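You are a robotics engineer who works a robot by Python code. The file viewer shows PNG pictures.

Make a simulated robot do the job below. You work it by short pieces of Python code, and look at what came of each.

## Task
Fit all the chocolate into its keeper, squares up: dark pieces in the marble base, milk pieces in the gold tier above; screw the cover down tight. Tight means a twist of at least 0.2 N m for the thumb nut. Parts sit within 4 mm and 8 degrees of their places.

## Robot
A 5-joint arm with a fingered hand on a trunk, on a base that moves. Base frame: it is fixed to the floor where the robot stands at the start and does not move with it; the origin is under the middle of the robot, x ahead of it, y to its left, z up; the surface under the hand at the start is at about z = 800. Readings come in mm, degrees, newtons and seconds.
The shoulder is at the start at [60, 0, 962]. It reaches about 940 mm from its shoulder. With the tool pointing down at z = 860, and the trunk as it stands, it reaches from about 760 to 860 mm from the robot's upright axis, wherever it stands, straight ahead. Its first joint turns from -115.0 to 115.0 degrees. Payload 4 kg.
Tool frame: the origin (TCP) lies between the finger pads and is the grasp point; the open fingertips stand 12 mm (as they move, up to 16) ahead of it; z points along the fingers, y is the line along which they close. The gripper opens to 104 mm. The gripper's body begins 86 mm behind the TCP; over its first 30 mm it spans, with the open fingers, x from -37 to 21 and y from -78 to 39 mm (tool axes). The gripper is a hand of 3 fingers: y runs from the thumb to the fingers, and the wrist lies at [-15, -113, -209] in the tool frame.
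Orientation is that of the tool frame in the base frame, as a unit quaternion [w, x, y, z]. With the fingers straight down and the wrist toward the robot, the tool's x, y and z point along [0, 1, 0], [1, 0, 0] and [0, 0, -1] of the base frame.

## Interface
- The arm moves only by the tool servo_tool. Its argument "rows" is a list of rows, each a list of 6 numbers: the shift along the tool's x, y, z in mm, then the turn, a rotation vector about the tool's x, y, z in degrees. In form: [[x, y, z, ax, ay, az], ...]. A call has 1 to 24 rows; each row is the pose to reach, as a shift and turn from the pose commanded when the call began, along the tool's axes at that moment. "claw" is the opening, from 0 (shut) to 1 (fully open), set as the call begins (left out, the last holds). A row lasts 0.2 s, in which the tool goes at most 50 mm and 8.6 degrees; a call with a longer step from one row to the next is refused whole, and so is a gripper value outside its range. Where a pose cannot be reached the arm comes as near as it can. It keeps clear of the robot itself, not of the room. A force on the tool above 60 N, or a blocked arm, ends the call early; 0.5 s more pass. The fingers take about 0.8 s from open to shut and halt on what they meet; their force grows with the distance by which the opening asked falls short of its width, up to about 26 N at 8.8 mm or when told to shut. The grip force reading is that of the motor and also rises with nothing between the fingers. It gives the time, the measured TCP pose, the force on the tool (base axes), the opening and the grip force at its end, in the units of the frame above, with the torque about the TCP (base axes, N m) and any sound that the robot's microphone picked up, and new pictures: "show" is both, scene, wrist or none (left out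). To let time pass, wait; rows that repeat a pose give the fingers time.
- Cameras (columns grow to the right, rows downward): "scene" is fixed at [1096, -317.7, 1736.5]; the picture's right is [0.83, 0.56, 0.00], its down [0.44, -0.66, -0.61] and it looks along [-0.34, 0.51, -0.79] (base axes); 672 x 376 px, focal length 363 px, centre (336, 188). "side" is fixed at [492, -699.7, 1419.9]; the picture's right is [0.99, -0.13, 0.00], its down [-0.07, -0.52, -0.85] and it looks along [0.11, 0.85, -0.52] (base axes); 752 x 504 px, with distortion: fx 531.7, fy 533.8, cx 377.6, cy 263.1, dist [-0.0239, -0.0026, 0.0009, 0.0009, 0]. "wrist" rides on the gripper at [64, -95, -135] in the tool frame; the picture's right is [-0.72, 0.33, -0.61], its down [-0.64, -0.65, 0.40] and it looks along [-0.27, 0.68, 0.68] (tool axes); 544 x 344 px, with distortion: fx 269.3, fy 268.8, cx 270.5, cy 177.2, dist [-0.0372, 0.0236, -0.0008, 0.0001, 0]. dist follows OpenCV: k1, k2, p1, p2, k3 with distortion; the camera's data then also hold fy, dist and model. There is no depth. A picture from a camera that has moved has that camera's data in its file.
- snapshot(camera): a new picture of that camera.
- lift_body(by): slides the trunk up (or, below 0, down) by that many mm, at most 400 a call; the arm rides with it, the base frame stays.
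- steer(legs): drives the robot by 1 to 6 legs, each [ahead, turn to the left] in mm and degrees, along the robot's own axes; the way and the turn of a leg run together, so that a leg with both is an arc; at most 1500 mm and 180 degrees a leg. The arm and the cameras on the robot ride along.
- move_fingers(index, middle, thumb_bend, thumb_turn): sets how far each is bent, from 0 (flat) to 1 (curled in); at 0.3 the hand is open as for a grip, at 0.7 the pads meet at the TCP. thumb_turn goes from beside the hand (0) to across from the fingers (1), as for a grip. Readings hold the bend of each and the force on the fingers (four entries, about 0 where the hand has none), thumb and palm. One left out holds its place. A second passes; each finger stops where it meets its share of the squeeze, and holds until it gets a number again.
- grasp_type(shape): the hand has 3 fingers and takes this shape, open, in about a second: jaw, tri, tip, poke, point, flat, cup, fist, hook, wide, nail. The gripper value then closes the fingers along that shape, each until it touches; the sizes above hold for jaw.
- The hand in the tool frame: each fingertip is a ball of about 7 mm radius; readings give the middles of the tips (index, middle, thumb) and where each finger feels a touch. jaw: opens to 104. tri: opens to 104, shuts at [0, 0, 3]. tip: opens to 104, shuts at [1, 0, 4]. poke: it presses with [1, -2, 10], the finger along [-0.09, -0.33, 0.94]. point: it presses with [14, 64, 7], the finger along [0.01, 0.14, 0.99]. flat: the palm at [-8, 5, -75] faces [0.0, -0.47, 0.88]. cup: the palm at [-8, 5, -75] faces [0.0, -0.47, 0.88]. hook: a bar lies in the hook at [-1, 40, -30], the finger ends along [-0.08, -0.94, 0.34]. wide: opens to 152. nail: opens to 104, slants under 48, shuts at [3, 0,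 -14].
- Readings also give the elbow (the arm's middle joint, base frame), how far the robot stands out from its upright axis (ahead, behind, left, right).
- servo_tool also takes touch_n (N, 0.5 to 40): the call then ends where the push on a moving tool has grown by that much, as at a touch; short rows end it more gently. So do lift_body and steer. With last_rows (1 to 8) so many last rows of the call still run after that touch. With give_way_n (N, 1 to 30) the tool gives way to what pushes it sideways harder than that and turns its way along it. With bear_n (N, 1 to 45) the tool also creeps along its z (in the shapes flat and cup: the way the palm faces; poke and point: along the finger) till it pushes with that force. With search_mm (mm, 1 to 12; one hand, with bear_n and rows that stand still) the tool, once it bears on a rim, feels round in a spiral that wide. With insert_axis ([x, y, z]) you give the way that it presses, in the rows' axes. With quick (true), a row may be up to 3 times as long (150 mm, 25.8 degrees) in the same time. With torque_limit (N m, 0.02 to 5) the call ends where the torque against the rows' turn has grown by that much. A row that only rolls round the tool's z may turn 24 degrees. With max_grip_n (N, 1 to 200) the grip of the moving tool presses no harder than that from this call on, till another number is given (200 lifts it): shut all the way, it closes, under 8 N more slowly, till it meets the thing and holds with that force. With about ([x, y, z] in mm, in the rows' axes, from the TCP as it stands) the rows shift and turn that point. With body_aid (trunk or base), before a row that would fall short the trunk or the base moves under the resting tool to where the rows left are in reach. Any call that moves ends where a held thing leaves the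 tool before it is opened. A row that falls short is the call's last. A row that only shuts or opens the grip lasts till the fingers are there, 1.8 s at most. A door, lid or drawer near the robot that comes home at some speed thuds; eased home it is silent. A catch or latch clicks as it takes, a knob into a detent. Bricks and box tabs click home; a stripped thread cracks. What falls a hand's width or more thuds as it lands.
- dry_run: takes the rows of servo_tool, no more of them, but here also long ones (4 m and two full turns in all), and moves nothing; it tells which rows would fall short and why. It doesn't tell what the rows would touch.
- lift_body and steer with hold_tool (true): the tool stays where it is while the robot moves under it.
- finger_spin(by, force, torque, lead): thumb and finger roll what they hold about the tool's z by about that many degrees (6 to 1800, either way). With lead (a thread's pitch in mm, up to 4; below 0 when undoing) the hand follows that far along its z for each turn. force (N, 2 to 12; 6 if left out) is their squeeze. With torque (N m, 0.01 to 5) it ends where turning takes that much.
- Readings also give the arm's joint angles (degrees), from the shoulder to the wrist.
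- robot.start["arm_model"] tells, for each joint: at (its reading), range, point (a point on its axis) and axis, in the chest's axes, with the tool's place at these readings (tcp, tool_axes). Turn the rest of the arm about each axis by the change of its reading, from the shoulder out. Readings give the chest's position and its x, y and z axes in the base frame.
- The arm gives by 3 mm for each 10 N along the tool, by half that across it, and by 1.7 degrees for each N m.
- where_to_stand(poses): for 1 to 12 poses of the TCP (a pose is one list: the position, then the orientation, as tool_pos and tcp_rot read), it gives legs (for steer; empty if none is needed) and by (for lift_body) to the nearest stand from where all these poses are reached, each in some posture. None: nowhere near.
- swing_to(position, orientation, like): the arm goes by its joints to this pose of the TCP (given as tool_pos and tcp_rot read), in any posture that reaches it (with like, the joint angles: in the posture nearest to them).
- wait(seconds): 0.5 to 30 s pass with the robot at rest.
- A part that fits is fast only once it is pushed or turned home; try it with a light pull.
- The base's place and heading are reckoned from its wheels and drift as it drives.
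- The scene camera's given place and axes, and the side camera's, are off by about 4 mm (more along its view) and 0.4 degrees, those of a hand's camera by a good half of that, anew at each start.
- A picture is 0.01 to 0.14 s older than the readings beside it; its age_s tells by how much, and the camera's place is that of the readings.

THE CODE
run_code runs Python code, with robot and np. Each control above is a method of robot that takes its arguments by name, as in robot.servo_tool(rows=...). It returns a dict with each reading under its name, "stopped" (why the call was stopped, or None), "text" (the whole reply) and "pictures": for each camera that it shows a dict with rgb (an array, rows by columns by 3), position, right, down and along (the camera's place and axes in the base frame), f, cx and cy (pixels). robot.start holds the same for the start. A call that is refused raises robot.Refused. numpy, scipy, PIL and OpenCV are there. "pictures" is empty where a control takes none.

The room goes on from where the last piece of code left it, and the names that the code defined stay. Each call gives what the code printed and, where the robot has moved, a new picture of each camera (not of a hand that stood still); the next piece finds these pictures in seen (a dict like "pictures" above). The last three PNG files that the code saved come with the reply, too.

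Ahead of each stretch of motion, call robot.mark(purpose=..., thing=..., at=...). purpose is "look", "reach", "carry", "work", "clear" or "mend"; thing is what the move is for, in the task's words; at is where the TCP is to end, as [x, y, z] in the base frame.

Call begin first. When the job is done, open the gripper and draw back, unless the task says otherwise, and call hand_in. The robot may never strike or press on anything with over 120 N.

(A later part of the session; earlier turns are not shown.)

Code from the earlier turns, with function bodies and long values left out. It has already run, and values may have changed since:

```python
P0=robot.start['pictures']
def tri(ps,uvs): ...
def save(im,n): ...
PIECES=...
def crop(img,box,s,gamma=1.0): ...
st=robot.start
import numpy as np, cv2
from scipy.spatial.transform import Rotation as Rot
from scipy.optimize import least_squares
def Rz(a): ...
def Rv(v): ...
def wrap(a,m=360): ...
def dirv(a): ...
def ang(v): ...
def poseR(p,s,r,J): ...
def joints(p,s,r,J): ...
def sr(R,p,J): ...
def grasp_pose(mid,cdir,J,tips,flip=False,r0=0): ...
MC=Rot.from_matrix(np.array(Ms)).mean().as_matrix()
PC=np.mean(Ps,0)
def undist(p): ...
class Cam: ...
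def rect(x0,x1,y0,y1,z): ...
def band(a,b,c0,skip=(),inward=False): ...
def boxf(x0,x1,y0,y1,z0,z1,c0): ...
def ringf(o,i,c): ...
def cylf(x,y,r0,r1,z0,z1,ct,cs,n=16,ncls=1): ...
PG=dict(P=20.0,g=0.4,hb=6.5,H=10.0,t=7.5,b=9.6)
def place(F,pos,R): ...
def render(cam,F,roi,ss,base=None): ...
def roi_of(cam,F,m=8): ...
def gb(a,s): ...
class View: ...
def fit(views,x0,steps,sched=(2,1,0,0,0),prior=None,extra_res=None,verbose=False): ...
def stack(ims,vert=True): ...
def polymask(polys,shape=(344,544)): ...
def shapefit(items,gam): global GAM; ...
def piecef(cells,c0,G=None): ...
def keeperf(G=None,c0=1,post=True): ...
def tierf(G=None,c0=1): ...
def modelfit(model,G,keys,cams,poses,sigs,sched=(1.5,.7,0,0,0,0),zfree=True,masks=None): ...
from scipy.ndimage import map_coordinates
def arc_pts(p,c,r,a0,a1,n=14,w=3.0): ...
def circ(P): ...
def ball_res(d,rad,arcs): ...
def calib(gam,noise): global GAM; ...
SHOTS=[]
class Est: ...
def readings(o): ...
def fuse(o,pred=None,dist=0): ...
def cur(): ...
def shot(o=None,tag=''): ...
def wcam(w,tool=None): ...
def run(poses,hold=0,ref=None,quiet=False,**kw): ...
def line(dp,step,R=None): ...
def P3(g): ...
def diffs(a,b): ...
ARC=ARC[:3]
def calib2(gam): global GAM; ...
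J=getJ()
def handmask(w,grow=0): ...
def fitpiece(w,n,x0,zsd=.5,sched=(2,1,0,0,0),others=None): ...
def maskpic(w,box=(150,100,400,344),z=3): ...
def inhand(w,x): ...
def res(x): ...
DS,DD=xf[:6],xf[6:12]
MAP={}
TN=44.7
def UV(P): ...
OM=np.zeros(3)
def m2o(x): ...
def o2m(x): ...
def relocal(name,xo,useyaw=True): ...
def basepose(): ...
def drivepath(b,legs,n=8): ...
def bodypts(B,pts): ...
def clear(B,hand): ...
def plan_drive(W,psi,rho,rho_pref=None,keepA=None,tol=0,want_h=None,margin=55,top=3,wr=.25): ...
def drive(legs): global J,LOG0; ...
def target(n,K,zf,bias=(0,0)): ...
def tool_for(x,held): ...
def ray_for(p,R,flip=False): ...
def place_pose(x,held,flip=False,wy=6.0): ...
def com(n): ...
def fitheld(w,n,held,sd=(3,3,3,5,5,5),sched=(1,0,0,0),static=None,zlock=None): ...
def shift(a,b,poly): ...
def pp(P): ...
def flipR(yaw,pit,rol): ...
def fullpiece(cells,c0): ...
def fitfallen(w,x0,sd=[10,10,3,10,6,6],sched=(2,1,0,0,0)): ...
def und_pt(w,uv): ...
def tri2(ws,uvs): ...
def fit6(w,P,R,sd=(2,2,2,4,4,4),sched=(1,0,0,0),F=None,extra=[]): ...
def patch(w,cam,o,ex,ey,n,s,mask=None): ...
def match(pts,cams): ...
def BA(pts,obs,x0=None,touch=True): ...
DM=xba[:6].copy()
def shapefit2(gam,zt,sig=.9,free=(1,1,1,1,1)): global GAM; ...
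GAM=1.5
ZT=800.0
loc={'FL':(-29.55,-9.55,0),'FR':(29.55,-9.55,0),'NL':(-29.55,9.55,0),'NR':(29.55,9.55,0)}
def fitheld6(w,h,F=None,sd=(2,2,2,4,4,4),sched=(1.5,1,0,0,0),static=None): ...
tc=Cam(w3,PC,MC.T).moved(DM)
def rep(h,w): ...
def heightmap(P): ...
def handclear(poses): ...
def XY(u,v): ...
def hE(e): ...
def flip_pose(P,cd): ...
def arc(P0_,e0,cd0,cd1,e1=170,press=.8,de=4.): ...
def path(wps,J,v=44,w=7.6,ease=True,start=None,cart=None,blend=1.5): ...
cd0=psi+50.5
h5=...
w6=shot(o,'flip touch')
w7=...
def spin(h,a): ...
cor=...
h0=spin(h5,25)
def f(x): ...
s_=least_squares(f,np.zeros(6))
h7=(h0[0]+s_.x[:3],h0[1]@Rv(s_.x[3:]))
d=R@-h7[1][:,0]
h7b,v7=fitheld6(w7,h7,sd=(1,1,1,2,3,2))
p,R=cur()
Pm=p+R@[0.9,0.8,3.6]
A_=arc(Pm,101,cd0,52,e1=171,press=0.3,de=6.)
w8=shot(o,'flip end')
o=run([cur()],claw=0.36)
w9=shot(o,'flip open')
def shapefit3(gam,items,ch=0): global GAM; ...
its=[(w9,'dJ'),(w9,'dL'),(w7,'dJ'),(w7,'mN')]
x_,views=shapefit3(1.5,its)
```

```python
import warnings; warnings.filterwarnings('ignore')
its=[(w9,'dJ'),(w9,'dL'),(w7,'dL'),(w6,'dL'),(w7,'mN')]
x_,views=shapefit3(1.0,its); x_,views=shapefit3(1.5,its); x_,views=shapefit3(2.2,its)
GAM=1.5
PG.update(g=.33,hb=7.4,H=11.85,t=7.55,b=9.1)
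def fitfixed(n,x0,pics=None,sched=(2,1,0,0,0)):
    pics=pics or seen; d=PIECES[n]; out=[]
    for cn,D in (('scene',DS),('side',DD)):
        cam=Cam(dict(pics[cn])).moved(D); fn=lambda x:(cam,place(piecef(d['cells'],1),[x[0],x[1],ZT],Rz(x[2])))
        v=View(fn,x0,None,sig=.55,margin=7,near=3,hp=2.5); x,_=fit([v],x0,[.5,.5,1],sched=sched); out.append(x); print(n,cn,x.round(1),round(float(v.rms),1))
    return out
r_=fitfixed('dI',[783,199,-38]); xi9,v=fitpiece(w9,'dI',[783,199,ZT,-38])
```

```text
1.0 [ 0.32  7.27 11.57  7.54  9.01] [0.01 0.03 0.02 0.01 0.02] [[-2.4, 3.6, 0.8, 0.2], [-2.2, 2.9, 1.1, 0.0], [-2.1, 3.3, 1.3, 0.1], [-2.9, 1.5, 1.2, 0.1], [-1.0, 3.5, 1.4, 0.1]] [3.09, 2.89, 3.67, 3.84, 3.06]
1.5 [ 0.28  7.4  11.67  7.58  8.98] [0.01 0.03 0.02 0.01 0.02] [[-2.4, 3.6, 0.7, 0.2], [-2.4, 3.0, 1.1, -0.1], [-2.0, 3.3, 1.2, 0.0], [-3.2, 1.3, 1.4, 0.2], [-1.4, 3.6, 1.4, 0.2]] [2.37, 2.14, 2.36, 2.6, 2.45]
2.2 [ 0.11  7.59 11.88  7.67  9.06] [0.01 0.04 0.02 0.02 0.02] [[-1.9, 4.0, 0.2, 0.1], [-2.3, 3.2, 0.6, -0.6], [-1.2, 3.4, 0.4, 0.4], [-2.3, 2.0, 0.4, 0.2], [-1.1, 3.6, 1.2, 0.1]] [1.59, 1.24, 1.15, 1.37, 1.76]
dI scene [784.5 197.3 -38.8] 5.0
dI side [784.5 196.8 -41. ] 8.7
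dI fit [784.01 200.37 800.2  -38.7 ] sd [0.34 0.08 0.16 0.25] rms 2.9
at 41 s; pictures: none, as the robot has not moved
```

```python
PG.update(g=.3,hb=7.4,H=11.75,t=7.55,b=9.0); ZT=800.5
OM[:]=[-2.2,3.2,0]; MAP['dI']=o2m(xi9[[0,1,3]])
src=r'''
NAME={'dZ':'dark Z piece','dX':'dark cross piece','dL':'dark L piece','dJ':'dark J piece','dW':'dark W piece','dF':'dark F piece','dS':'dark S piece','dI':'dark three-square piece','mN':'milk five-square S piece','mP':'milk P piece','mI':'milk three-square piece','mM':'milk five-square Z piece','mJ':'milk J piece','mS':'milk S piece','mT':'milk T piece','mZ':'milk Z piece'}
def fl(p): return [round(float(a),1) for a in p[:3]]
def nails(width): return ([0.4,width/2+6.0,11.9],[0.2,-width/2-6.8,11.5])
def gpose(x,G,dz,flip=False,r0=None):
    """G: thumb and index ball centres on the piece (mm, its own axes); dz: nails above its underside"""
    t,i=[np.r_[a,0.] for a in G]; Rp=Rz(x[3]); mid=x[:3]+Rp@(t+i)/2+[0,0,dz]; wd=np.linalg.norm(i-t)-12.8
    g=grasp_pose(mid,ang(Rp@(i-t)),J,nails(wd),flip=flip,r0=0 if r0 is None else r0)
    R=poseR(*g,J)[0]; ph=np.arcsin(R[2,0]); ax=R@[1,0,0]; ax[2]=0; ax/=np.linalg.norm(ax)
    # keep the ball centres, not the nail tips, on the line; lift for the nail's corner
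    g=grasp_pose(mid+ax*7.8*np.sin(ph)+[0,0,4.0*abs(np.sin(ph))],ang(Rp@(i-t)),J,nails(wd),flip=flip,r0=g[2])
    return g,wd,np.degrees(ph)
def here():
    p,R=cur(); s,r,_,_=sr(R,p,J); return p,s,r
def approach(n,G,up=30,over=45,extra=14,via=None,flip=False,r0=None,v=46):
    m=m2o(MAP[n]); x=np.array([m[0],m[1],ZT,m[2]]); g,wd,ph=gpose(x,G,36,flip,r0); print('tilt %.1f'%ph,'joints',joints(*g,J).round(1),'r %.0f'%np.linalg.norm((g[0]-J)[:2]))
    p,s,r=here(); wps=([(p+[0,0,up],s,r)] if up else [])+(via or [])+([(g[0]+[0,0,over],g[1],g[2])] if over else [])+[g]
    ps=path(wps,J,v=v); hc=handclear(ps[2:]); print(len(ps),'rows, clear',hc)
    assert hc[0]>8
    robot.mark(purpose='reach',thing=NAME[n],at=fl(g[0]-[0,0,36]))
    o=run(ps,claw=min(1.0,(wd+extra)/104)); w=shot(o,'over '+n)
    x1,v1=fitpiece(w,n,x,sched=(3,2,1,0,0),zsd=.6); return w,x1,v1
def descend(n,G,x,flip=False,r0=None):
    g,wd,ph=gpose(x,G,3.0,flip,r0); g2=(g[0]-[0,0,5.6],g[1],g[2])
    ps=path([g],J,v=9,ease=False)+[P3((g[0]-[0,0,d],g[1],g[2])) for d in np.arange(.8,5.7,.8)]
    o=run(ps,touch_n=1.3); w=shot(o,'around '+n)
    x2,v2=fitpiece(w,n,x,sched=(1,0,0)); p,R=w['tool']
    print('balls on piece',[(Rz(-x2[3])@(p+R@w['tips'][k]-x2[:3])).round(1) for k in (2,0)],'want',G)
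    return w,x2,v2
def grip(n,x,F=5):
    for k in range(3):
        o=run([cur()],claw=0.0,max_grip_n=F)
        if o['finger_force']>F*.6: break
    w=shot(o,'grip '+n); x3,v3=fitpiece(w,n,x,sched=(1,0,0),zsd=.15); p,R=w['tool']
    print('balls on piece',[(Rz(-x3[3])@(p+R@w['tips'][k]-x3[:3])).round(1) for k in (2,0)],o['finger forces'])
    return w,x3,v3,inhand(w,x3)+(com(n),)
'''
open('kin.py','a').write(src); exec(src)
G=((10.3-6.8,21.0),(49.7+6.0,21.0))
w,x1,v1=approach('dW',G,up=35,over=25)
save(stack([maskpic(w),v1.pic(3)],False),'a.png')
```

```text
tilt -5.9 joints [32.  75.5 40.7 25.9 -9.8] r 788
9 rows, clear (49.3, 'pose', 6, 'part', 9)
t=43.6 at [876.7 494.3 847.2] rd-cmd [array([-0.1,  1.1, -2.9]), array([-0.5,  1.7, -0.7])] [-0.01  0.21 -0.03] F [-0.4, 0.8, -0.6] w 51.1 grip 0.0
dW fit [866.96 457.93 801.83  39.9 ] sd [0.1  0.03 0.14 0.07] rms 2.0
at 44 s; pictures: scene, wrist, side, a.png
```

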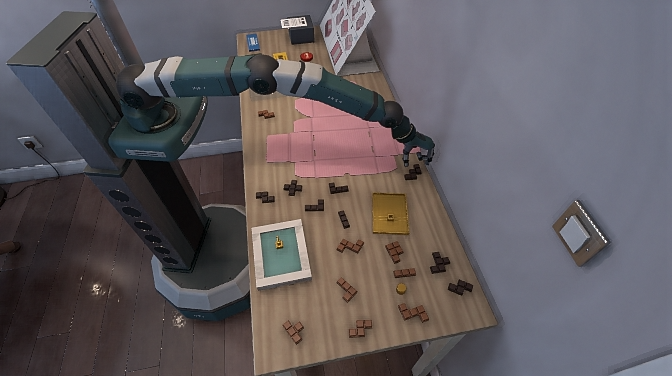

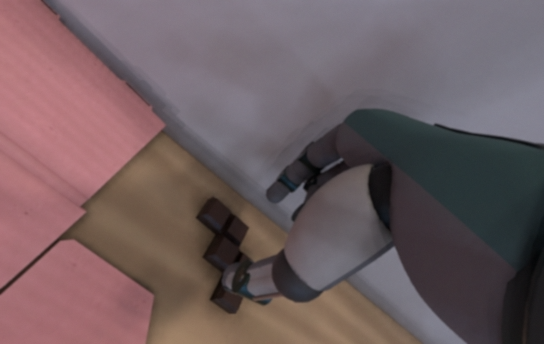

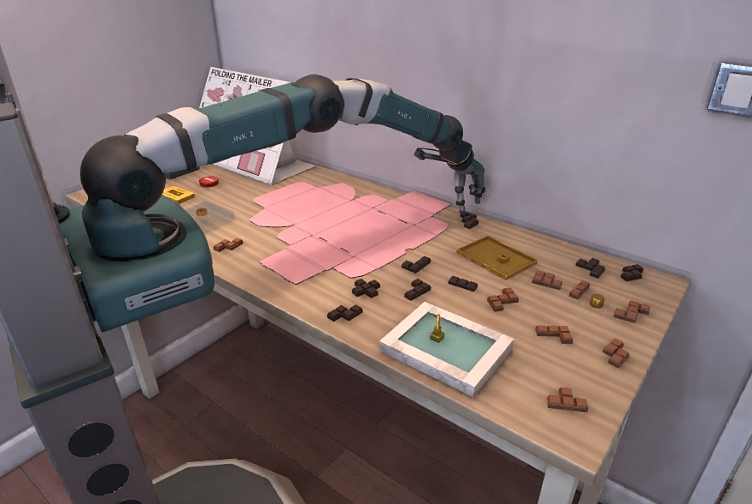

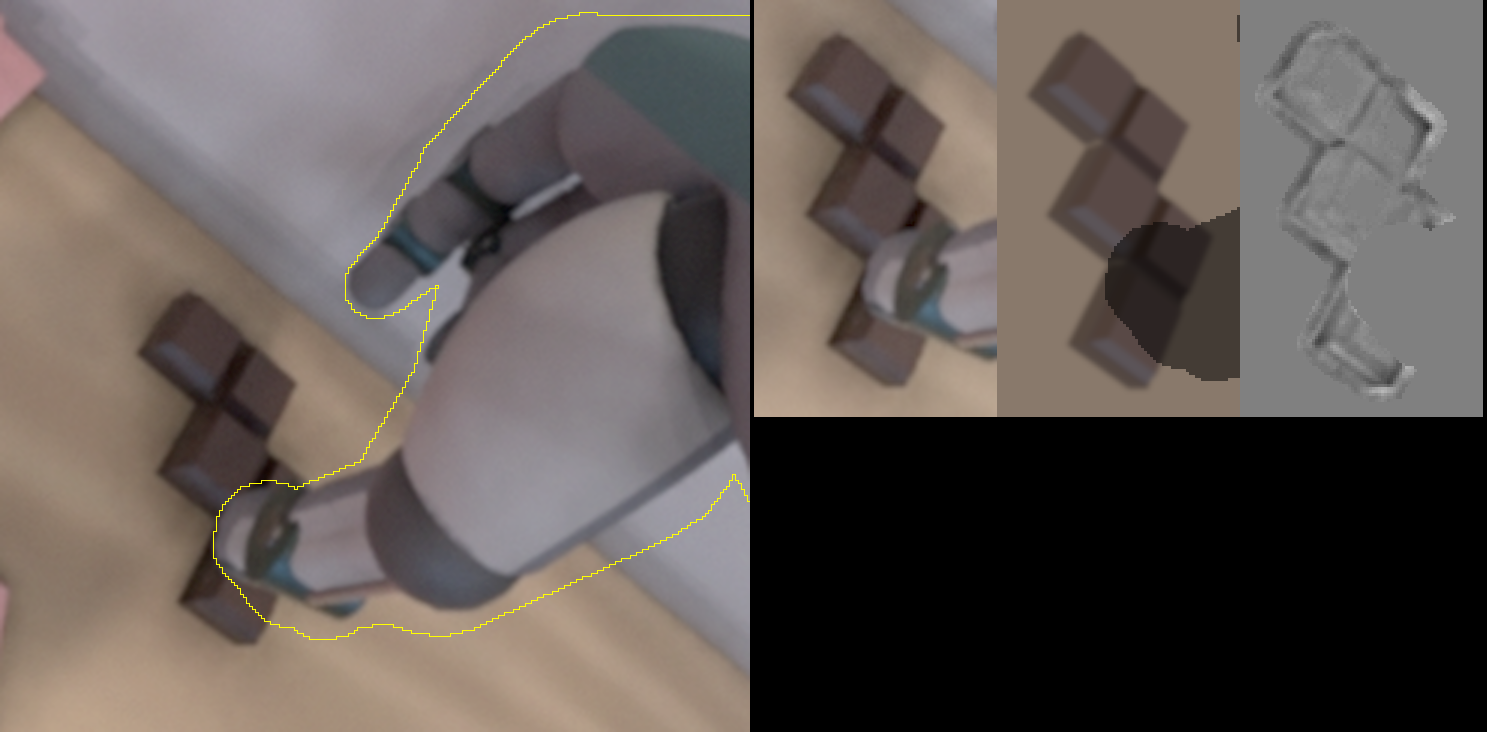

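```python
print('switch',tri([P0['scene'],P0['side']],[(574,232),(736,88)]),UV(tri([P0['scene'],P0['side']],[(574,232),(736,88)])[0]))
wa,x2,v2=descend('dW',G,x1)
if np.linalg.norm(x2[:2]-x1[:2])<2.5 and v2.rms<5:
    wb,x3,v3,HELD=grip('dW',x2)
    save(stack([v2.pic(3),v3.pic(3)]),'a.png')
```

```text
switch (array([1254.18016693,  177.86461597, 1197.82109178]), [array([-0.6 , -1.91]), array([1.69, 1.01])]) [ 755.75761034 1016.57963148]
STOP: stopped in row 11: the force on the tool changed by as much as was asked; the commanded pose now lies on the row's line, as far along as the tool got
t=46.6 at [877.4 492.4 812.6] rd-cmd [array([ 1.1, -0.3,  2.3]), array([ 0.9, -1.5,  0.2])] [-0.07  0.12  0.01] F [0.0, -0.6, 0.9] w 51.3 grip 0.1
['touch: [-, -, [3.9, -38.9, 12.4]]', "stopped in row 11: the force on the tool changed by as much as was asked; the commanded pose now lies on the row's line, as far along as the tool got"]
dW fit [867.01 457.4  801.37  40.09] sd [0.13 0.03 0.14 0.1 ] rms 1.6
balls on piece [array([-4.9, 19.7,  8.1]), array([63.4, 19.1,  7.4])] want ((3.500000000000001, 21.0), (55.7, 21.0))
t=48.1 at [877.4 492.4 812.7] rd-cmd [array([0.1, 0.6, 1.3]), array([-0.1, -0.7, -0.7])] [ 0.01 -0.01 -0.  ] F [0.8, -0.2, 1.8] w 33.3 grip 4.9
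['mean force: [-0.37, -0.16, 0.82]', 'touch: [[0.0, 18.9, 5.3], -, [0.2, -20.8, 5.3]]']
dW fit [866.27 456.64 801.05  40.47] sd [0.08 0.03 0.09 0.07] rms 1.9
balls on piece [array([ 5.8, 19.6,  8.8]), array([54.9, 18.7,  8.1])] [4.3, 0.1, 0.0, 0.0, 4.7, 0.0]
at 48 s; pictures: scene, wrist, side, a.png
```

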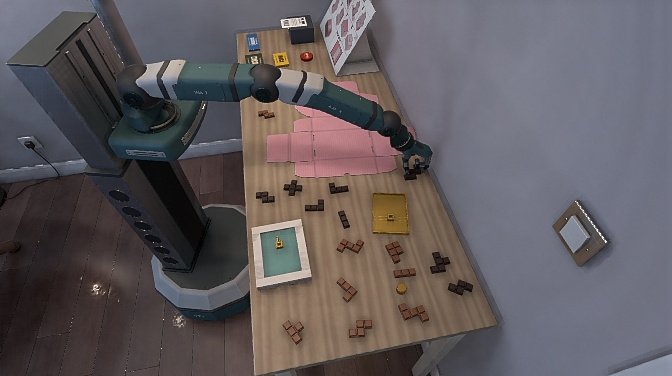

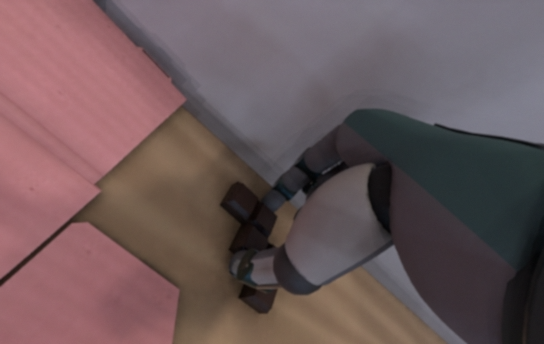

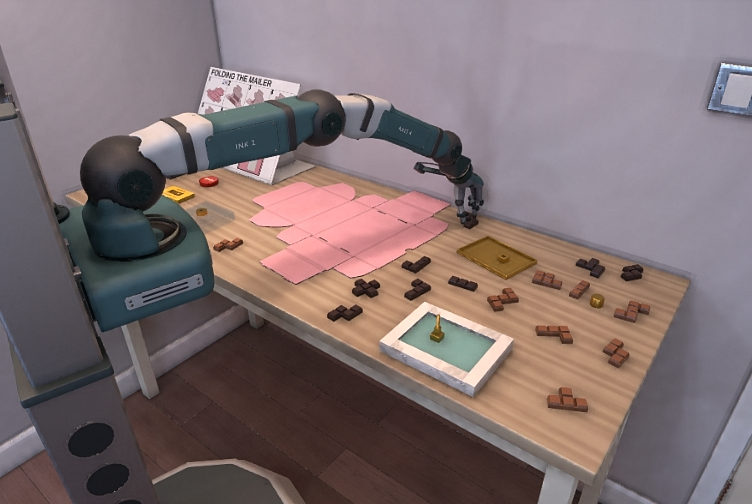

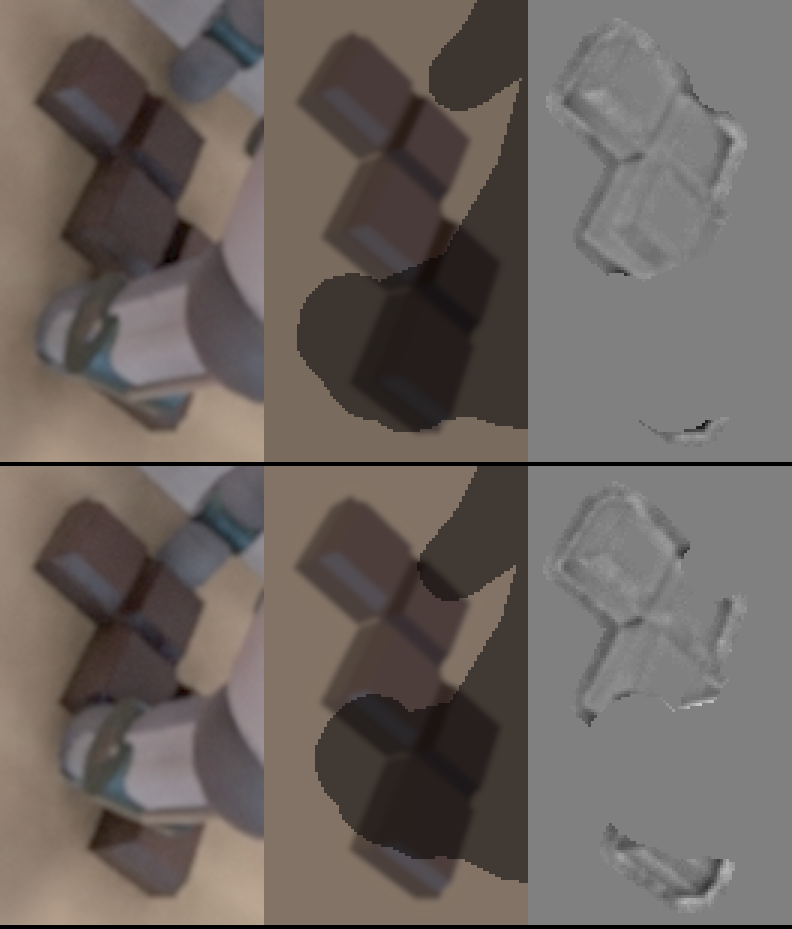

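```python
src=r'''
def slip(w0,w,n,held):
    """shift of the held piece's squares between two pictures, as mm downward"""
    cam=Cam(w0,PC,MC.T).moved(DM); m=np.zeros((344,544),np.uint8)
    for c in PIECES[n]['cells']:
        q=rect(c[0]*20-7,c[0]*20+7,c[1]*20-7,c[1]*20+7,11.75)
        cv2.fillConvexPoly(m,np.round(cam.uv(q@held[1].T+held[0])).astype(np.int32),1)
    lab=render(cam,place(piecef(PIECES[n]['cells'],1),held[0],held[1]),(0,0,544,344),1)[0]>0
    m=(cv2.erode(lab.astype(np.uint8),np.ones((5,5)))>0)&handmask(w0)&handmask(w); ys,xs=np.nonzero(m)
    hp=lambda w_:(lambda L:L-gb(L*lab,3)/(gb(lab.astype(np.float32),3)+1e-6))(np.log(np.clip(undist(w_).mean(2),0,255)+5))
    A,B=hp(w0),hp(w)
    s=least_squares(lambda q:map_coordinates(B,[ys+q[1],xs+q[0]],order=3)*q[2]+q[3]-A[ys,xs],[0.01,0.01,1,0],diff_step=None,x_scale=[1,1,1,1],loss='soft_l1',f_scale=.05)
    X=held[0]+held[1]@(held[2]+[0,0,11]); d=cam.uv(X-held[1][:,2])-cam.uv(X)
    print('shift px',s.x[:2].round(2),'as mm down %.2f'%(s.x[:2]@d/(d@d)),'px per mm',d.round(2))
'''
open('vis.py','a').write(src); exec(src)
robot.mark(purpose='carry',thing=NAME['dW'],at=[678,-5,828])
p,s,r=here(); o=run(path([(p+[0,0,6],s,r),(p+[-14,-9,32],s,r)],J,v=14)); wc=shot(o,'lift dW'); print(o['finger forces'],o['fingertips'])
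slip(wb,wc,'dW',HELD)
xt=target('dW',MAP['K'],815.5); pt,Rt=tool_for(xt,HELD); Wt,psi=ray_for(pt,Rt); print(pt,psi,UV(pt),basepose())
save(stack([crop(w_['rgb'],(190,160,320,330),4,.6) for w_ in (wb,wc)],False),'a.png')
```

```text
t=49.5 at [863.  483.7 844.9] rd-cmd [array([-1.3,  1.1,  0.1]), array([-0.7,  0.2,  0.8])] [ 0.02 -0.04  0.02] F [-0.5, 0.9, 0.2] w 32.5 grip 5.0
['touch: [[0.0, 19.1, 5.2], -, [-0.4, -20.1, 5.5]]']
[4.3, 0.1, 0.0, 0.1, 4.1, 0.0] [[-0.6, 23.2, 3.8], [-7.6, -2.5, -57.3], [-0.4, -25.9, 2.8]]
shift px [-0.04 -0.39] as mm down -0.05 px per mm [-1.05  0.28]
[681.1539001   -5.90011594 827.16714315] -52.580247679324025 [483.31384443 480.01372352] [163.15  36.4   28.9 ]
at 49 s; pictures: scene, wrist, side, a.png
```

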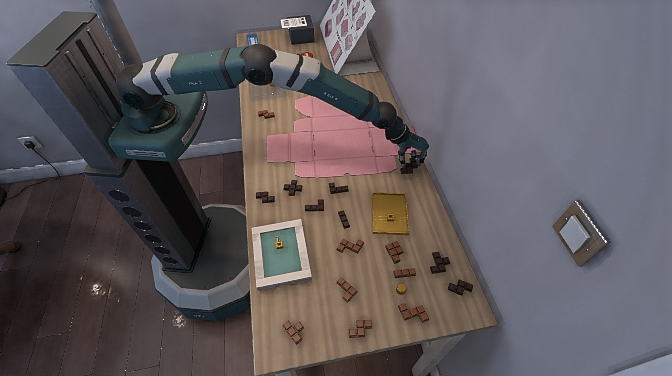

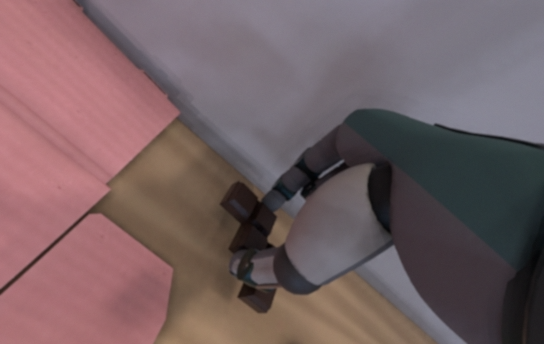

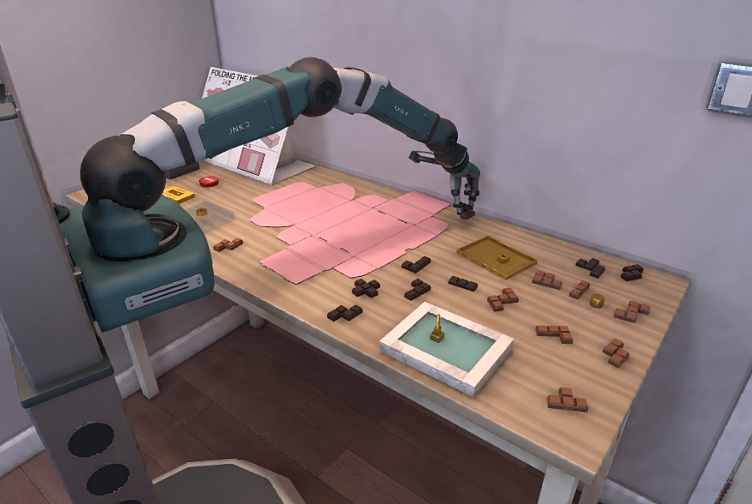

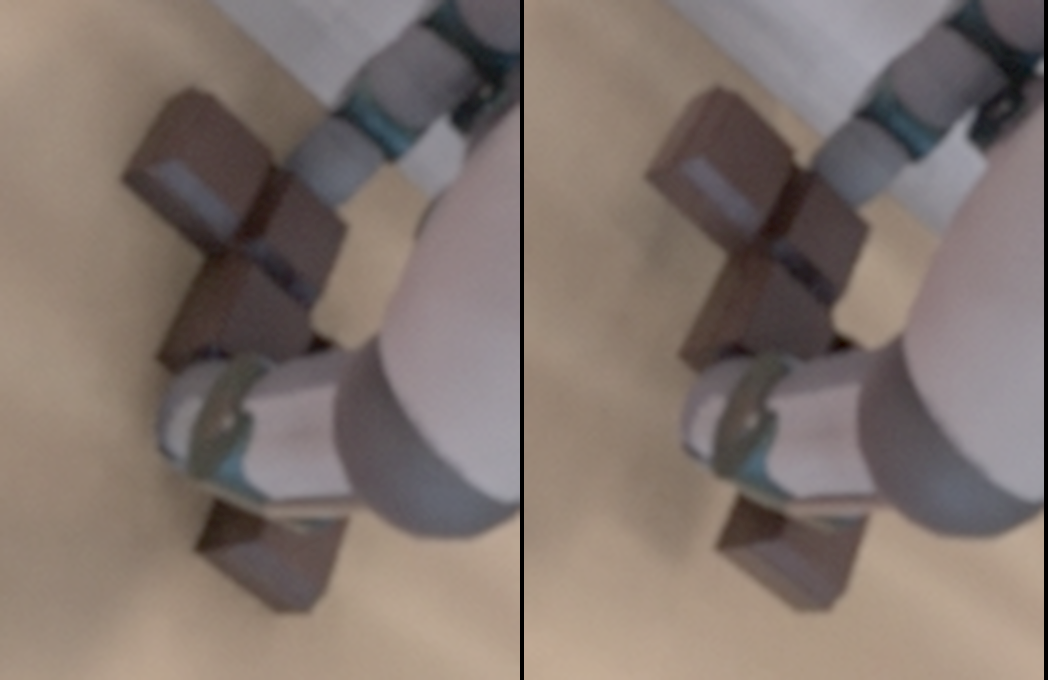

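```python
p,s,r=here(); q=np.r_[J[:2]+395*dirv(TN-42)[:2],868]
ps=path([(p+[-60,-45,22],s,r),(q,s,r)],J); print(len(ps),handclear(ps),joints(q,s,r,J).round())
o=run(ps); wd=shot(o,'carry dW'); slip(wb,wd,'dW',HELD); print(o['finger forces'],o['fingertips'])
legs=plan_drive(Wt,psi,(262,330),270,tol=2,margin=45,top=4)
```

```text
13 (49.8, 'pose', 0, 'part', 9) [  1.  26. 144. -28. -10.]
STOP: stopped in row 11: the held thing left the tool; the commanded pose is now the measured one
t=52.0 at [657.9 179.1 868.5] rd-cmd [array([49.4, 92.9, -0.4]), array([50.5, 90.7,  1.3])] [ 0.1  -0.17 11.33] F [-0.2, -0.3, 0.0] w 18.5 grip 0.0
['stopped in row 11: the held thing left the tool; the commanded pose is now the measured one']
shift px [ 1.09 -1.84] as mm down -1.41 px per mm [-1.05  0.28]
[0.1, 0.0, 0.0, 0.0, 0.1, 0.0] [[0.0, 14.8, 3.9], [-7.3, -3.7, -48.7], [0.8, -17.2, 3.0]]
at 52 s; pictures: scene, wrist, side
```

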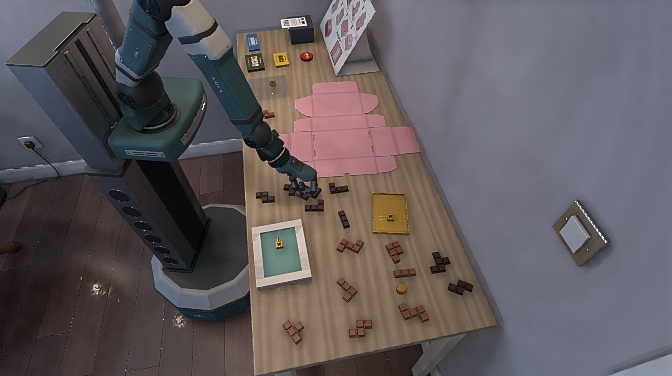

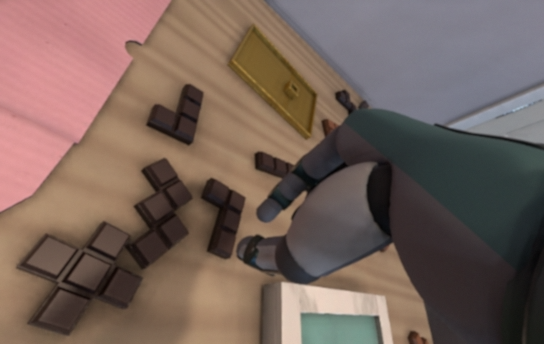

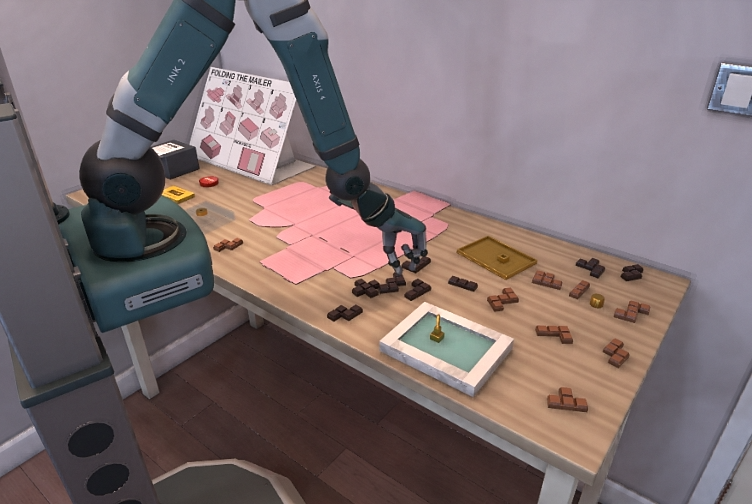

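```python
cam=wcam(wd)
pw=cam.onz([und_pt(wd,uv)[0] for uv in [(160,171),(177,192),(155,207),(174,228),(150,246)]],ZT+11.75); print(pw.round(1))
def from_tops(n,pts):
    best=None; c=np.array(PIECES[n]['cells'],float)*20@[1,1j]; z=np.array(pts)[:,:2]@[1,1j]
    import itertools
    for pm in itertools.permutations(range(len(c))):
        a=c[list(pm)]; k=np.vdot(a-a.mean(),z-z.mean()); k/=abs(k); o_=z.mean()-k*a.mean(); e=np.abs(o_+k*a-z).sum()
        if best is None or e<best[0]: best=(e,np.array([o_.real,o_.imag,ZT,np.degrees(np.angle(k))]))
    return best[1]
def fitmany(w,items,sched=(2,1,0,0,0),zsd=.6):
    cam=wcam(w); x0=np.r_[ZT,np.ravel([[x[0],x[1],x[3]] for n,x in items])]
    fn=lambda x:(cam,sum([place(piecef(PIECES[n]['cells'],1+14*k),[x[1+3*k],x[2+3*k],x[0]],Rz(x[3+3*k])) for k,(n,_) in enumerate(items)],[]))
    v=View(fn,x0,handmask(w),sig=.9,ss=3,margin=12); x,sd=fit([v],x0,[.3]+[.3,.3,.5]*len(items),sched=sched,prior=(x0,[zsd]+[20]*(3*len(items))))
    out={n:np.array([x[1+3*k],x[2+3*k],x[0],x[3+3*k]]) for k,(n,_) in enumerate(items)}; print({n:a.round(1).tolist() for n,a in out.items()},round(float(v.rms),1)); return out,v
def mx(n): m=m2o(MAP[n]); return np.array([m[0],m[1],ZT,m[2]])
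out,v=fitmany(wd,[('dW',from_tops('dW',pw))]+[(n,mx(n)) for n in ('dX','dL','dJ')]); print({n:mx(n).round(1).tolist() for n in ('dX','dL','dJ')})
save(v.pic(2),'a.png')
def plotmap(box=(450,900,-120,350),s=2.2,extra=()):
    im=np.full((int((box[3]-box[2])*s),int((box[1]-box[0])*s),3),235,np.uint8); T=lambda P:np.round(np.c_[(P[:,0]-box[0])*s,(box[3]-P[:,1])*s]).astype(np.int32)
    for n,x in MAP.items():
        sh=[rect(c[0]*20-9.7,c[0]*20+9.7,c[1]*20-9.7,c[1]*20+9.7,0) for c in PIECES[n]['cells']] if n in PIECES else {'K':[rect(-93.5,93.5,-73.5,73.5,0),rect(-70.5,70.5,-50.5,50.5,0),rect(-29,-11,-9,9,0)],'tier':[rect(-73,73,-53,53,0)]}.get(n,[])
        for q in sh: cv2.polylines(im,[T(q@Rz(x[2]).T+np.r_[x[:2],0])],True,(60,30,20),1,cv2.LINE_AA)
        if n in PIECES: cv2.putText(im,n,tuple(T(x[None,:2])[0]-[9,-4]),0,.45,(200,0,0),1)
    for P,r in extra: cv2.circle(im,tuple(T(np.array([P]))[0]),int(r*s),(0,120,255),1,cv2.LINE_AA)
    return im
for n in out: MAP[n]=o2m(out[n][[0,1,3]])
save(plotmap(),'b.png'); print(J,ang(out['dW'][:2]-J[:2]))
```

```text
[[649.8 247.1 812.2]
 [652.9 227.6 812.2]
 [632.  225.4 812.2]
 [635.9 205.8 812.2]
 [615.2 204.3 812.2]]
{'dW': [615.4, 201.6, 801.7, 3.9], 'dX': [579.4, 208.5, 801.7, 29.1], 'dL': [667.4, 171.1, 801.7, 34.8], 'dJ': [693.7, 271.6, 801.7, 44.5]} 3.5
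{'dX': [579.2, 210.1, 800.5, 29.0], 'dL': [666.6, 173.2, 800.5, 34.8], 'dJ': [693.4, 272.8, 800.5, 44.5]}
[ 213.42787162   68.696943   1131.2       ] 18.29435256430318
at 52 s; pictures: a.png, b.png
```

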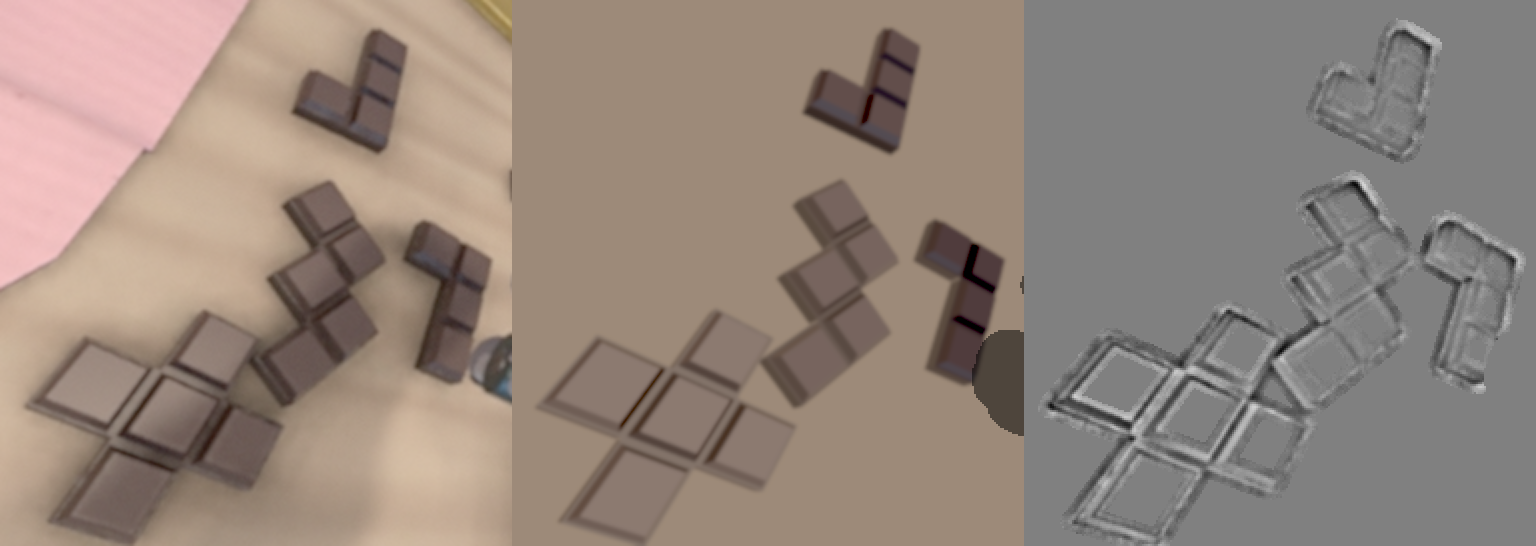

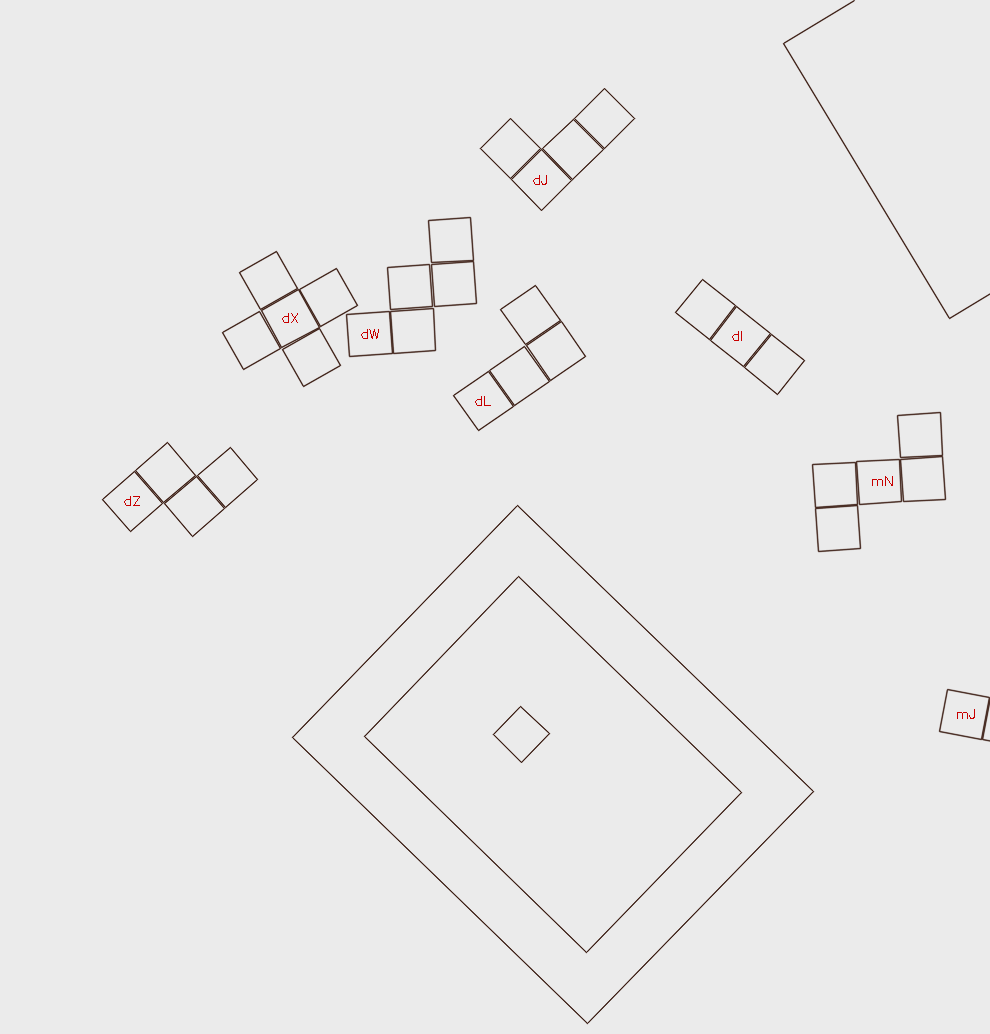

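```python
src=r'''
def handclear_drive(legs):
    b=basepose(); p,R=cur(); pm=np.r_[o2m(np.r_[p[:2],0])[:2],p[2]]; Rm=Rz(-OM[2])@R; out=[]
    for x,y,h in drivepath(b,legs,12):
        Q=Rz(h-b[2]); q=Q@(pm-[b[0],b[1],0])+[x,y,0]; out.append((np.r_[m2o(np.r_[q[:2],0])[:2],q[2]],Rz(OM[2])@Q@Rm))
    tips=[(q+R_@[0,0,3]) for q,R_ in out]; gx=np.array([(a,b_) for a in np.linspace(-45,45,13) for b_ in np.linspace(-45,45,13)])
    low=min(t[2]-12-heightmap(o2m(np.r_[t[:2],0])[:2]+gx).max() for t in tips)
    return handclear(out),round(float(low),1),[UV(o2m(np.r_[t[:2],0])).round().tolist() for t in tips[::6]]
def plan_to(u,v,psi,**kw):
    """first axis to table place (u, v); psi: arm azimuth needed there"""
    Q=np.r_[XY(u,v),0]; return plan_drive(Q+100*dirv(psi),psi,(99.9,100.1),**kw)
'''
open('kin.py','a').write(src); exec(src)
legs=plan_to(-45,440,-42,top=1); print(handclear_drive(legs))
b=basepose()
for L in ([[0,40],[284,-10]],[[60,45],[240,-18]]):
    B=drivepath(b,L); print(L,UV(bodypts(B[-1:],[(60,0)])[0,0]).round(),B[-1].round())
```

```text
cost 629 [[0.0, 50.0], [268.6, -17.0]] rho 99 dpsi 0.0 J uv [-45. 440.] heading 62 margins [ 67. 402.  92.]
((67.6, 'pose', 0, 'part', 9), 40.6, [[340.0, 593.0], [125.0, 657.0], [-96.0, 624.0], [-89.0, 762.0], [-63.0, 898.0]])
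[[0, 40], [284, -10]] [-19. 468.] [288. 291.  59.]
[[60, 45], [240, -18]] [-12. 483.] [301. 299.  56.]
at 52 s; pictures: none, as the robot has not moved
```

```python
Q=XY(-45,440); b=basepose()
def arc_to(b1,Q):
    q=(Rz(-b1[2])@np.r_[Q-b1[:2],0])[:2]; Rr=(q@q-3600)/(2*q[1]); t=wrap(ang(q-[0,Rr])-ang(np.array([60,-Rr]))); return [round(float(Rr*np.radians(t)),1),round(float(t),1)]
legs=[[0,56]]; legs.append(arc_to(drivepath(b,legs)[-1],Q)); B=drivepath(b,legs); hand=(Rz(-b[2])@np.r_[cur()[0][:2]-b[:2],0])[:2]
print(legs,B[-1],clear(B,hand),handclear_drive(legs))
robot.mark(purpose='mend',thing=NAME['dW'],at=[644,224,813])
o=drive(legs); print(o['text'][-420:]); print(UV(o2m(np.r_[J[:2],0])),J)
G=((10.3-6.8,21.0),(49.7+6.0,21.0))
g,wd_,ph=gpose(mx('dW'),G,36); print(ph,joints(*g,J))
```

```text
[[0, 56], [271.0, -27.2]] [249.1791923  290.73032292  57.7       ] (np.float64(81.83362431295023), np.float64(398.6203633406934), np.float64(93.39429989770849)) ((67.6, 'pose', 0, 'part', 9), 40.6, [[340.0, 593.0], [98.0, 658.0], [-145.0, 602.0], [-105.0, 757.0], [-29.0, 898.0]])
t=56.9 drove [[0, 56], [271.0, -27.2]] stopped None base [237.7, 292.3, 58.4] w 0.0 grip 5.0
.1, 0.1]
fingertips: [[2.8, 3.1, 4.7], [-8.2, -3.2, -57.5], [-0.1, -6.7, 2.6]]
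joint angles: [15.8, 30.3, 0.0, 132.7, 0.0, -20.9, -9.6]
elbow: [423.6, 482.5, 1405.3]
trunk travel left (down, up): [-644.0, 346.0]
robot x, y, heading: [237.7, 292.3, 58.4]
stands out: [547.0, 286.0, 326.0, 326.0]
chest position: [241.0, 292.6, 1130.3]
chest axes: [[0.5246, 0.8514, -0.0004], [-0.8514, 0.5246, 0.0], [0.0003, 0.0004, 1.0]]
[-48.85006478 434.72180624] [ 272.43915436  343.70361605 1130.3       ]
-16.885094301657432 [-17.28909037  30.48639881 145.69835739 -36.90804301 -26.84579892]
at 57 s; pictures: scene, wrist, side
```

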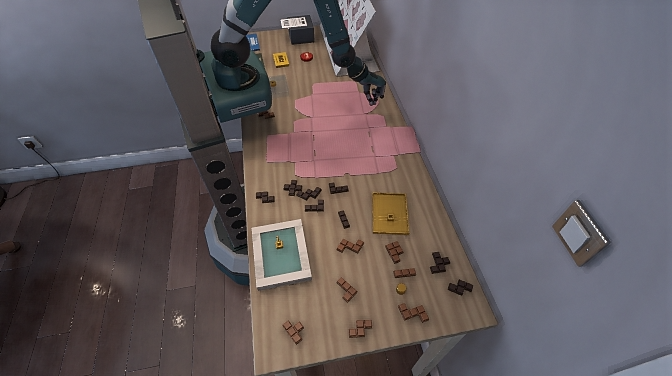

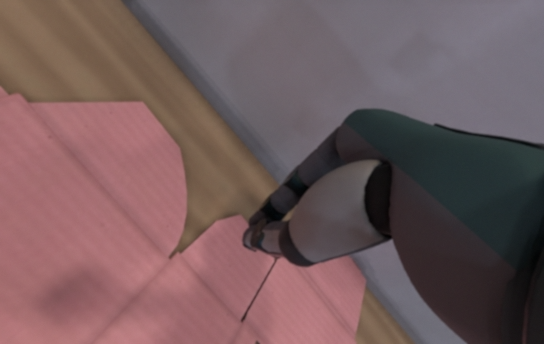

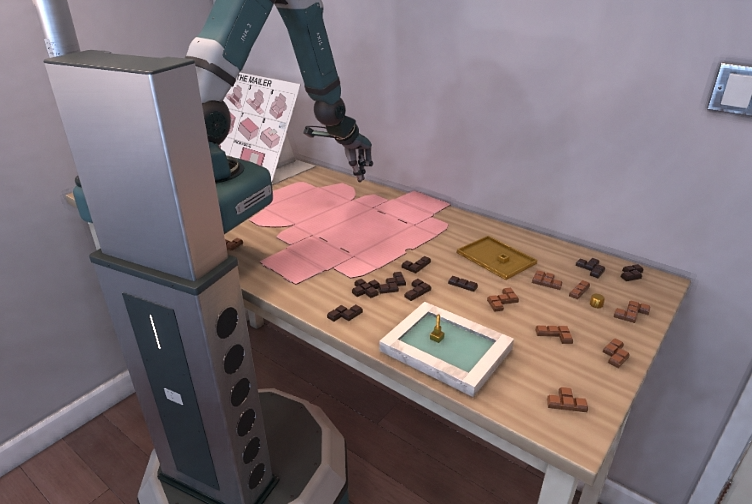

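```python
G=((10.3-6.8,24.5),(49.7+6.0,24.5))
w,x1,v1=approach('dW',G,up=0,over=14,extra=6)
out,v=fitmany(w,[('dW',x1)]+[(n,mx(n)+np.r_[(x1-mx('dW'))[:2],0,x1[3]-mx('dW')[3]]) for n in ('dX','dJ')],sched=(1,0,0,0))
relocal('dW',out['dW'][[0,1,3]]); print(OM,st['fingertips'])
save(stack([maskpic(w),v1.pic(3)],False),'a.png')
```

```text
tilt -16.5 joints [-16.9  30.4 145.8 -36.8 -26.3] r 388
12 rows, clear (50.0, 'pose', 9, 'part', 9)
t=59.7 at [644.  229.  850.1] rd-cmd [array([0.7, 0.8, 0.4]), array([ 0.6, -0.7,  2.4])] [0.13 0.17 0.17] F [-0.4, 1.3, 0.4] w 44.9 grip 0.1
dW fit [611.04 209.13 801.54   5.21] sd [0.1  0.11 0.17 0.09] rms 3.4
{'dW': [610.9, 209.3, 801.8, 5.3], 'dX': [574.6, 215.6, 801.8, 30.3], 'dJ': [687.8, 280.5, 801.8, 45.5]} 2.9
[-1.9764396  -3.32998636  1.32285049] [[-0.1, 30.0, 3.6], [-8.7, -3.3, -46.9], [0.0, -31.0, 3.3]]
at 60 s; pictures: scene, wrist, side, a.png
```

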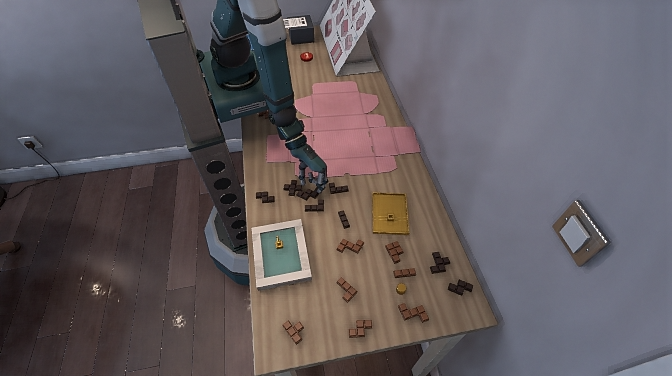

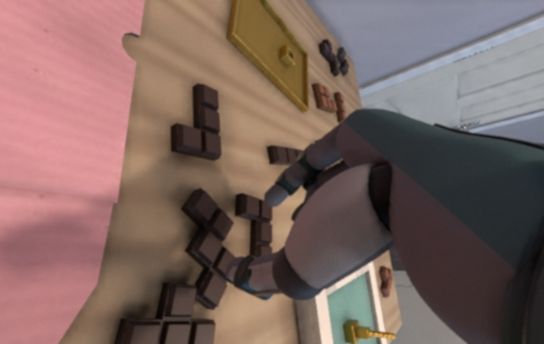

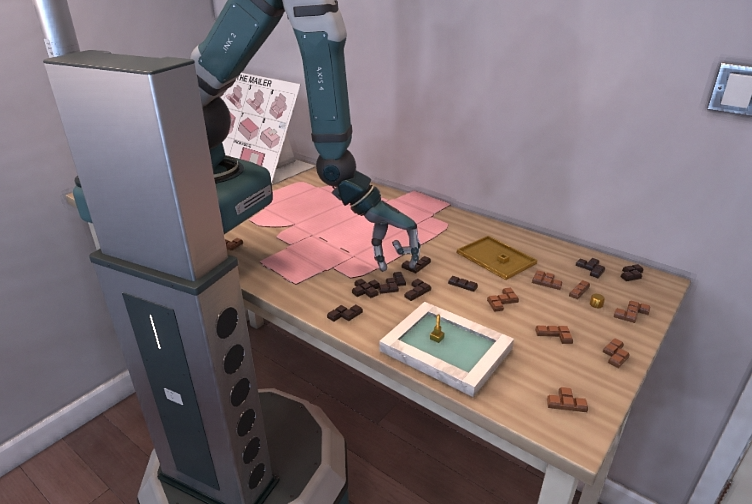

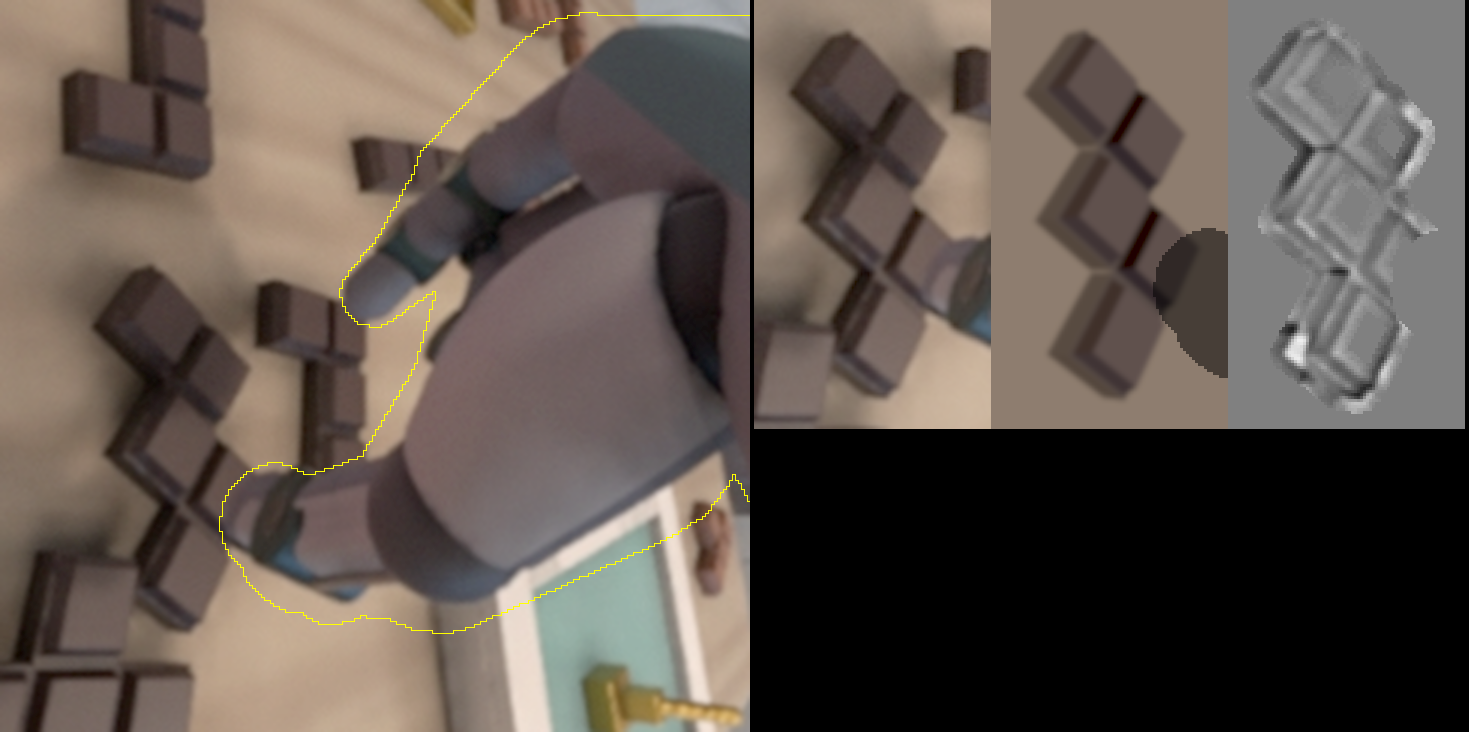

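```python
tc=Cam(w,PC,MC.T); dr=tc.c(np.array([0,0,5.])); dr/=np.linalg.norm(dr); print(dr)
DM_old=DM.copy(); DM=DM_old+np.r_[dr*2.2,0,0,0]; print(DM.round(2)); ZT=800.0
for w_,n,x_0 in ((SHOTS[[s_.get('tag') for s_ in SHOTS].index('around dI')],'dI',[257,679,ZT,44]),(wa,'dW',x2),(wb,'dW',x3),(w,'dW',x1)):
    xx,v=fitpiece(w_,n,np.array(x_0,float),zsd=3,sched=(1,0,0)); p,R=w_['tool']; print('   balls',[(Rz(-xx[3])@(p+R@w_['tips'][k]-xx[:3])).round(1) for k in (2,0)])
print((ball_res(DM,[6.5,8.3],ARC)**2).sum(),(ball_res(DM_old,[6.5,8.3],ARC)**2).sum())
out,v=fitmany(w,[(n,out[n]) for n in ('dW','dX','dJ')],sched=(1,0,0,0)); x1=out['dW']; relocal('dW',x1[[0,1,3]])
for n in out: MAP[n]=o2m(out[n][[0,1,3]])
T_=np.r_[MAP['dW'][:2],0]; Rw=Rz(MAP['dW'][2])
save(plotmap((550,740,150,310),5,[((T_+Rw@[0.3,25,0])[:2],8.3),((T_+Rw@[61.3,25,0])[:2],6.5)]),'a.png')
```

```text
[-0.03783804  0.19948236  0.9791706 ]
[ 1.19  1.79  3.73 -0.16 -0.01 -0.22]
dI fit [256.62 680.05 798.45  44.09] sd [0.07 0.07 0.16 0.05] rms 1.8
   balls [array([-42.1,  -0.8,  11. ]), array([43.3, -1.1, 11.1])]
dW fit [868.62 457.39 799.71  40.13] sd [0.14 0.04 0.15 0.11] rms 1.6
   balls [array([-6.1, 20.8,  9.8]), array([62.2, 20.1,  9.1])]
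dW fit [868.   456.63 799.14  40.4 ] sd [0.09 0.03 0.12 0.08] rms 1.9
   balls [array([ 4.4, 20.8, 10.7]), array([53.5, 19.9, 10. ])]
dW fit [612.22 208.06 800.3    5.23] sd [0.11 0.11 0.18 0.1 ] rms 3.4
   balls [array([ 2.6, 17.7, 46.4]), array([63.6, 16.2, 46.5])]
5.174388702449909 7.683873877124362
{'dW': [612.1, 208.2, 800.5, 5.3], 'dX': [575.9, 214.5, 800.5, 30.3], 'dJ': [688.9, 279.3, 800.5, 45.5]} 2.9
at 60 s; pictures: a.png
```

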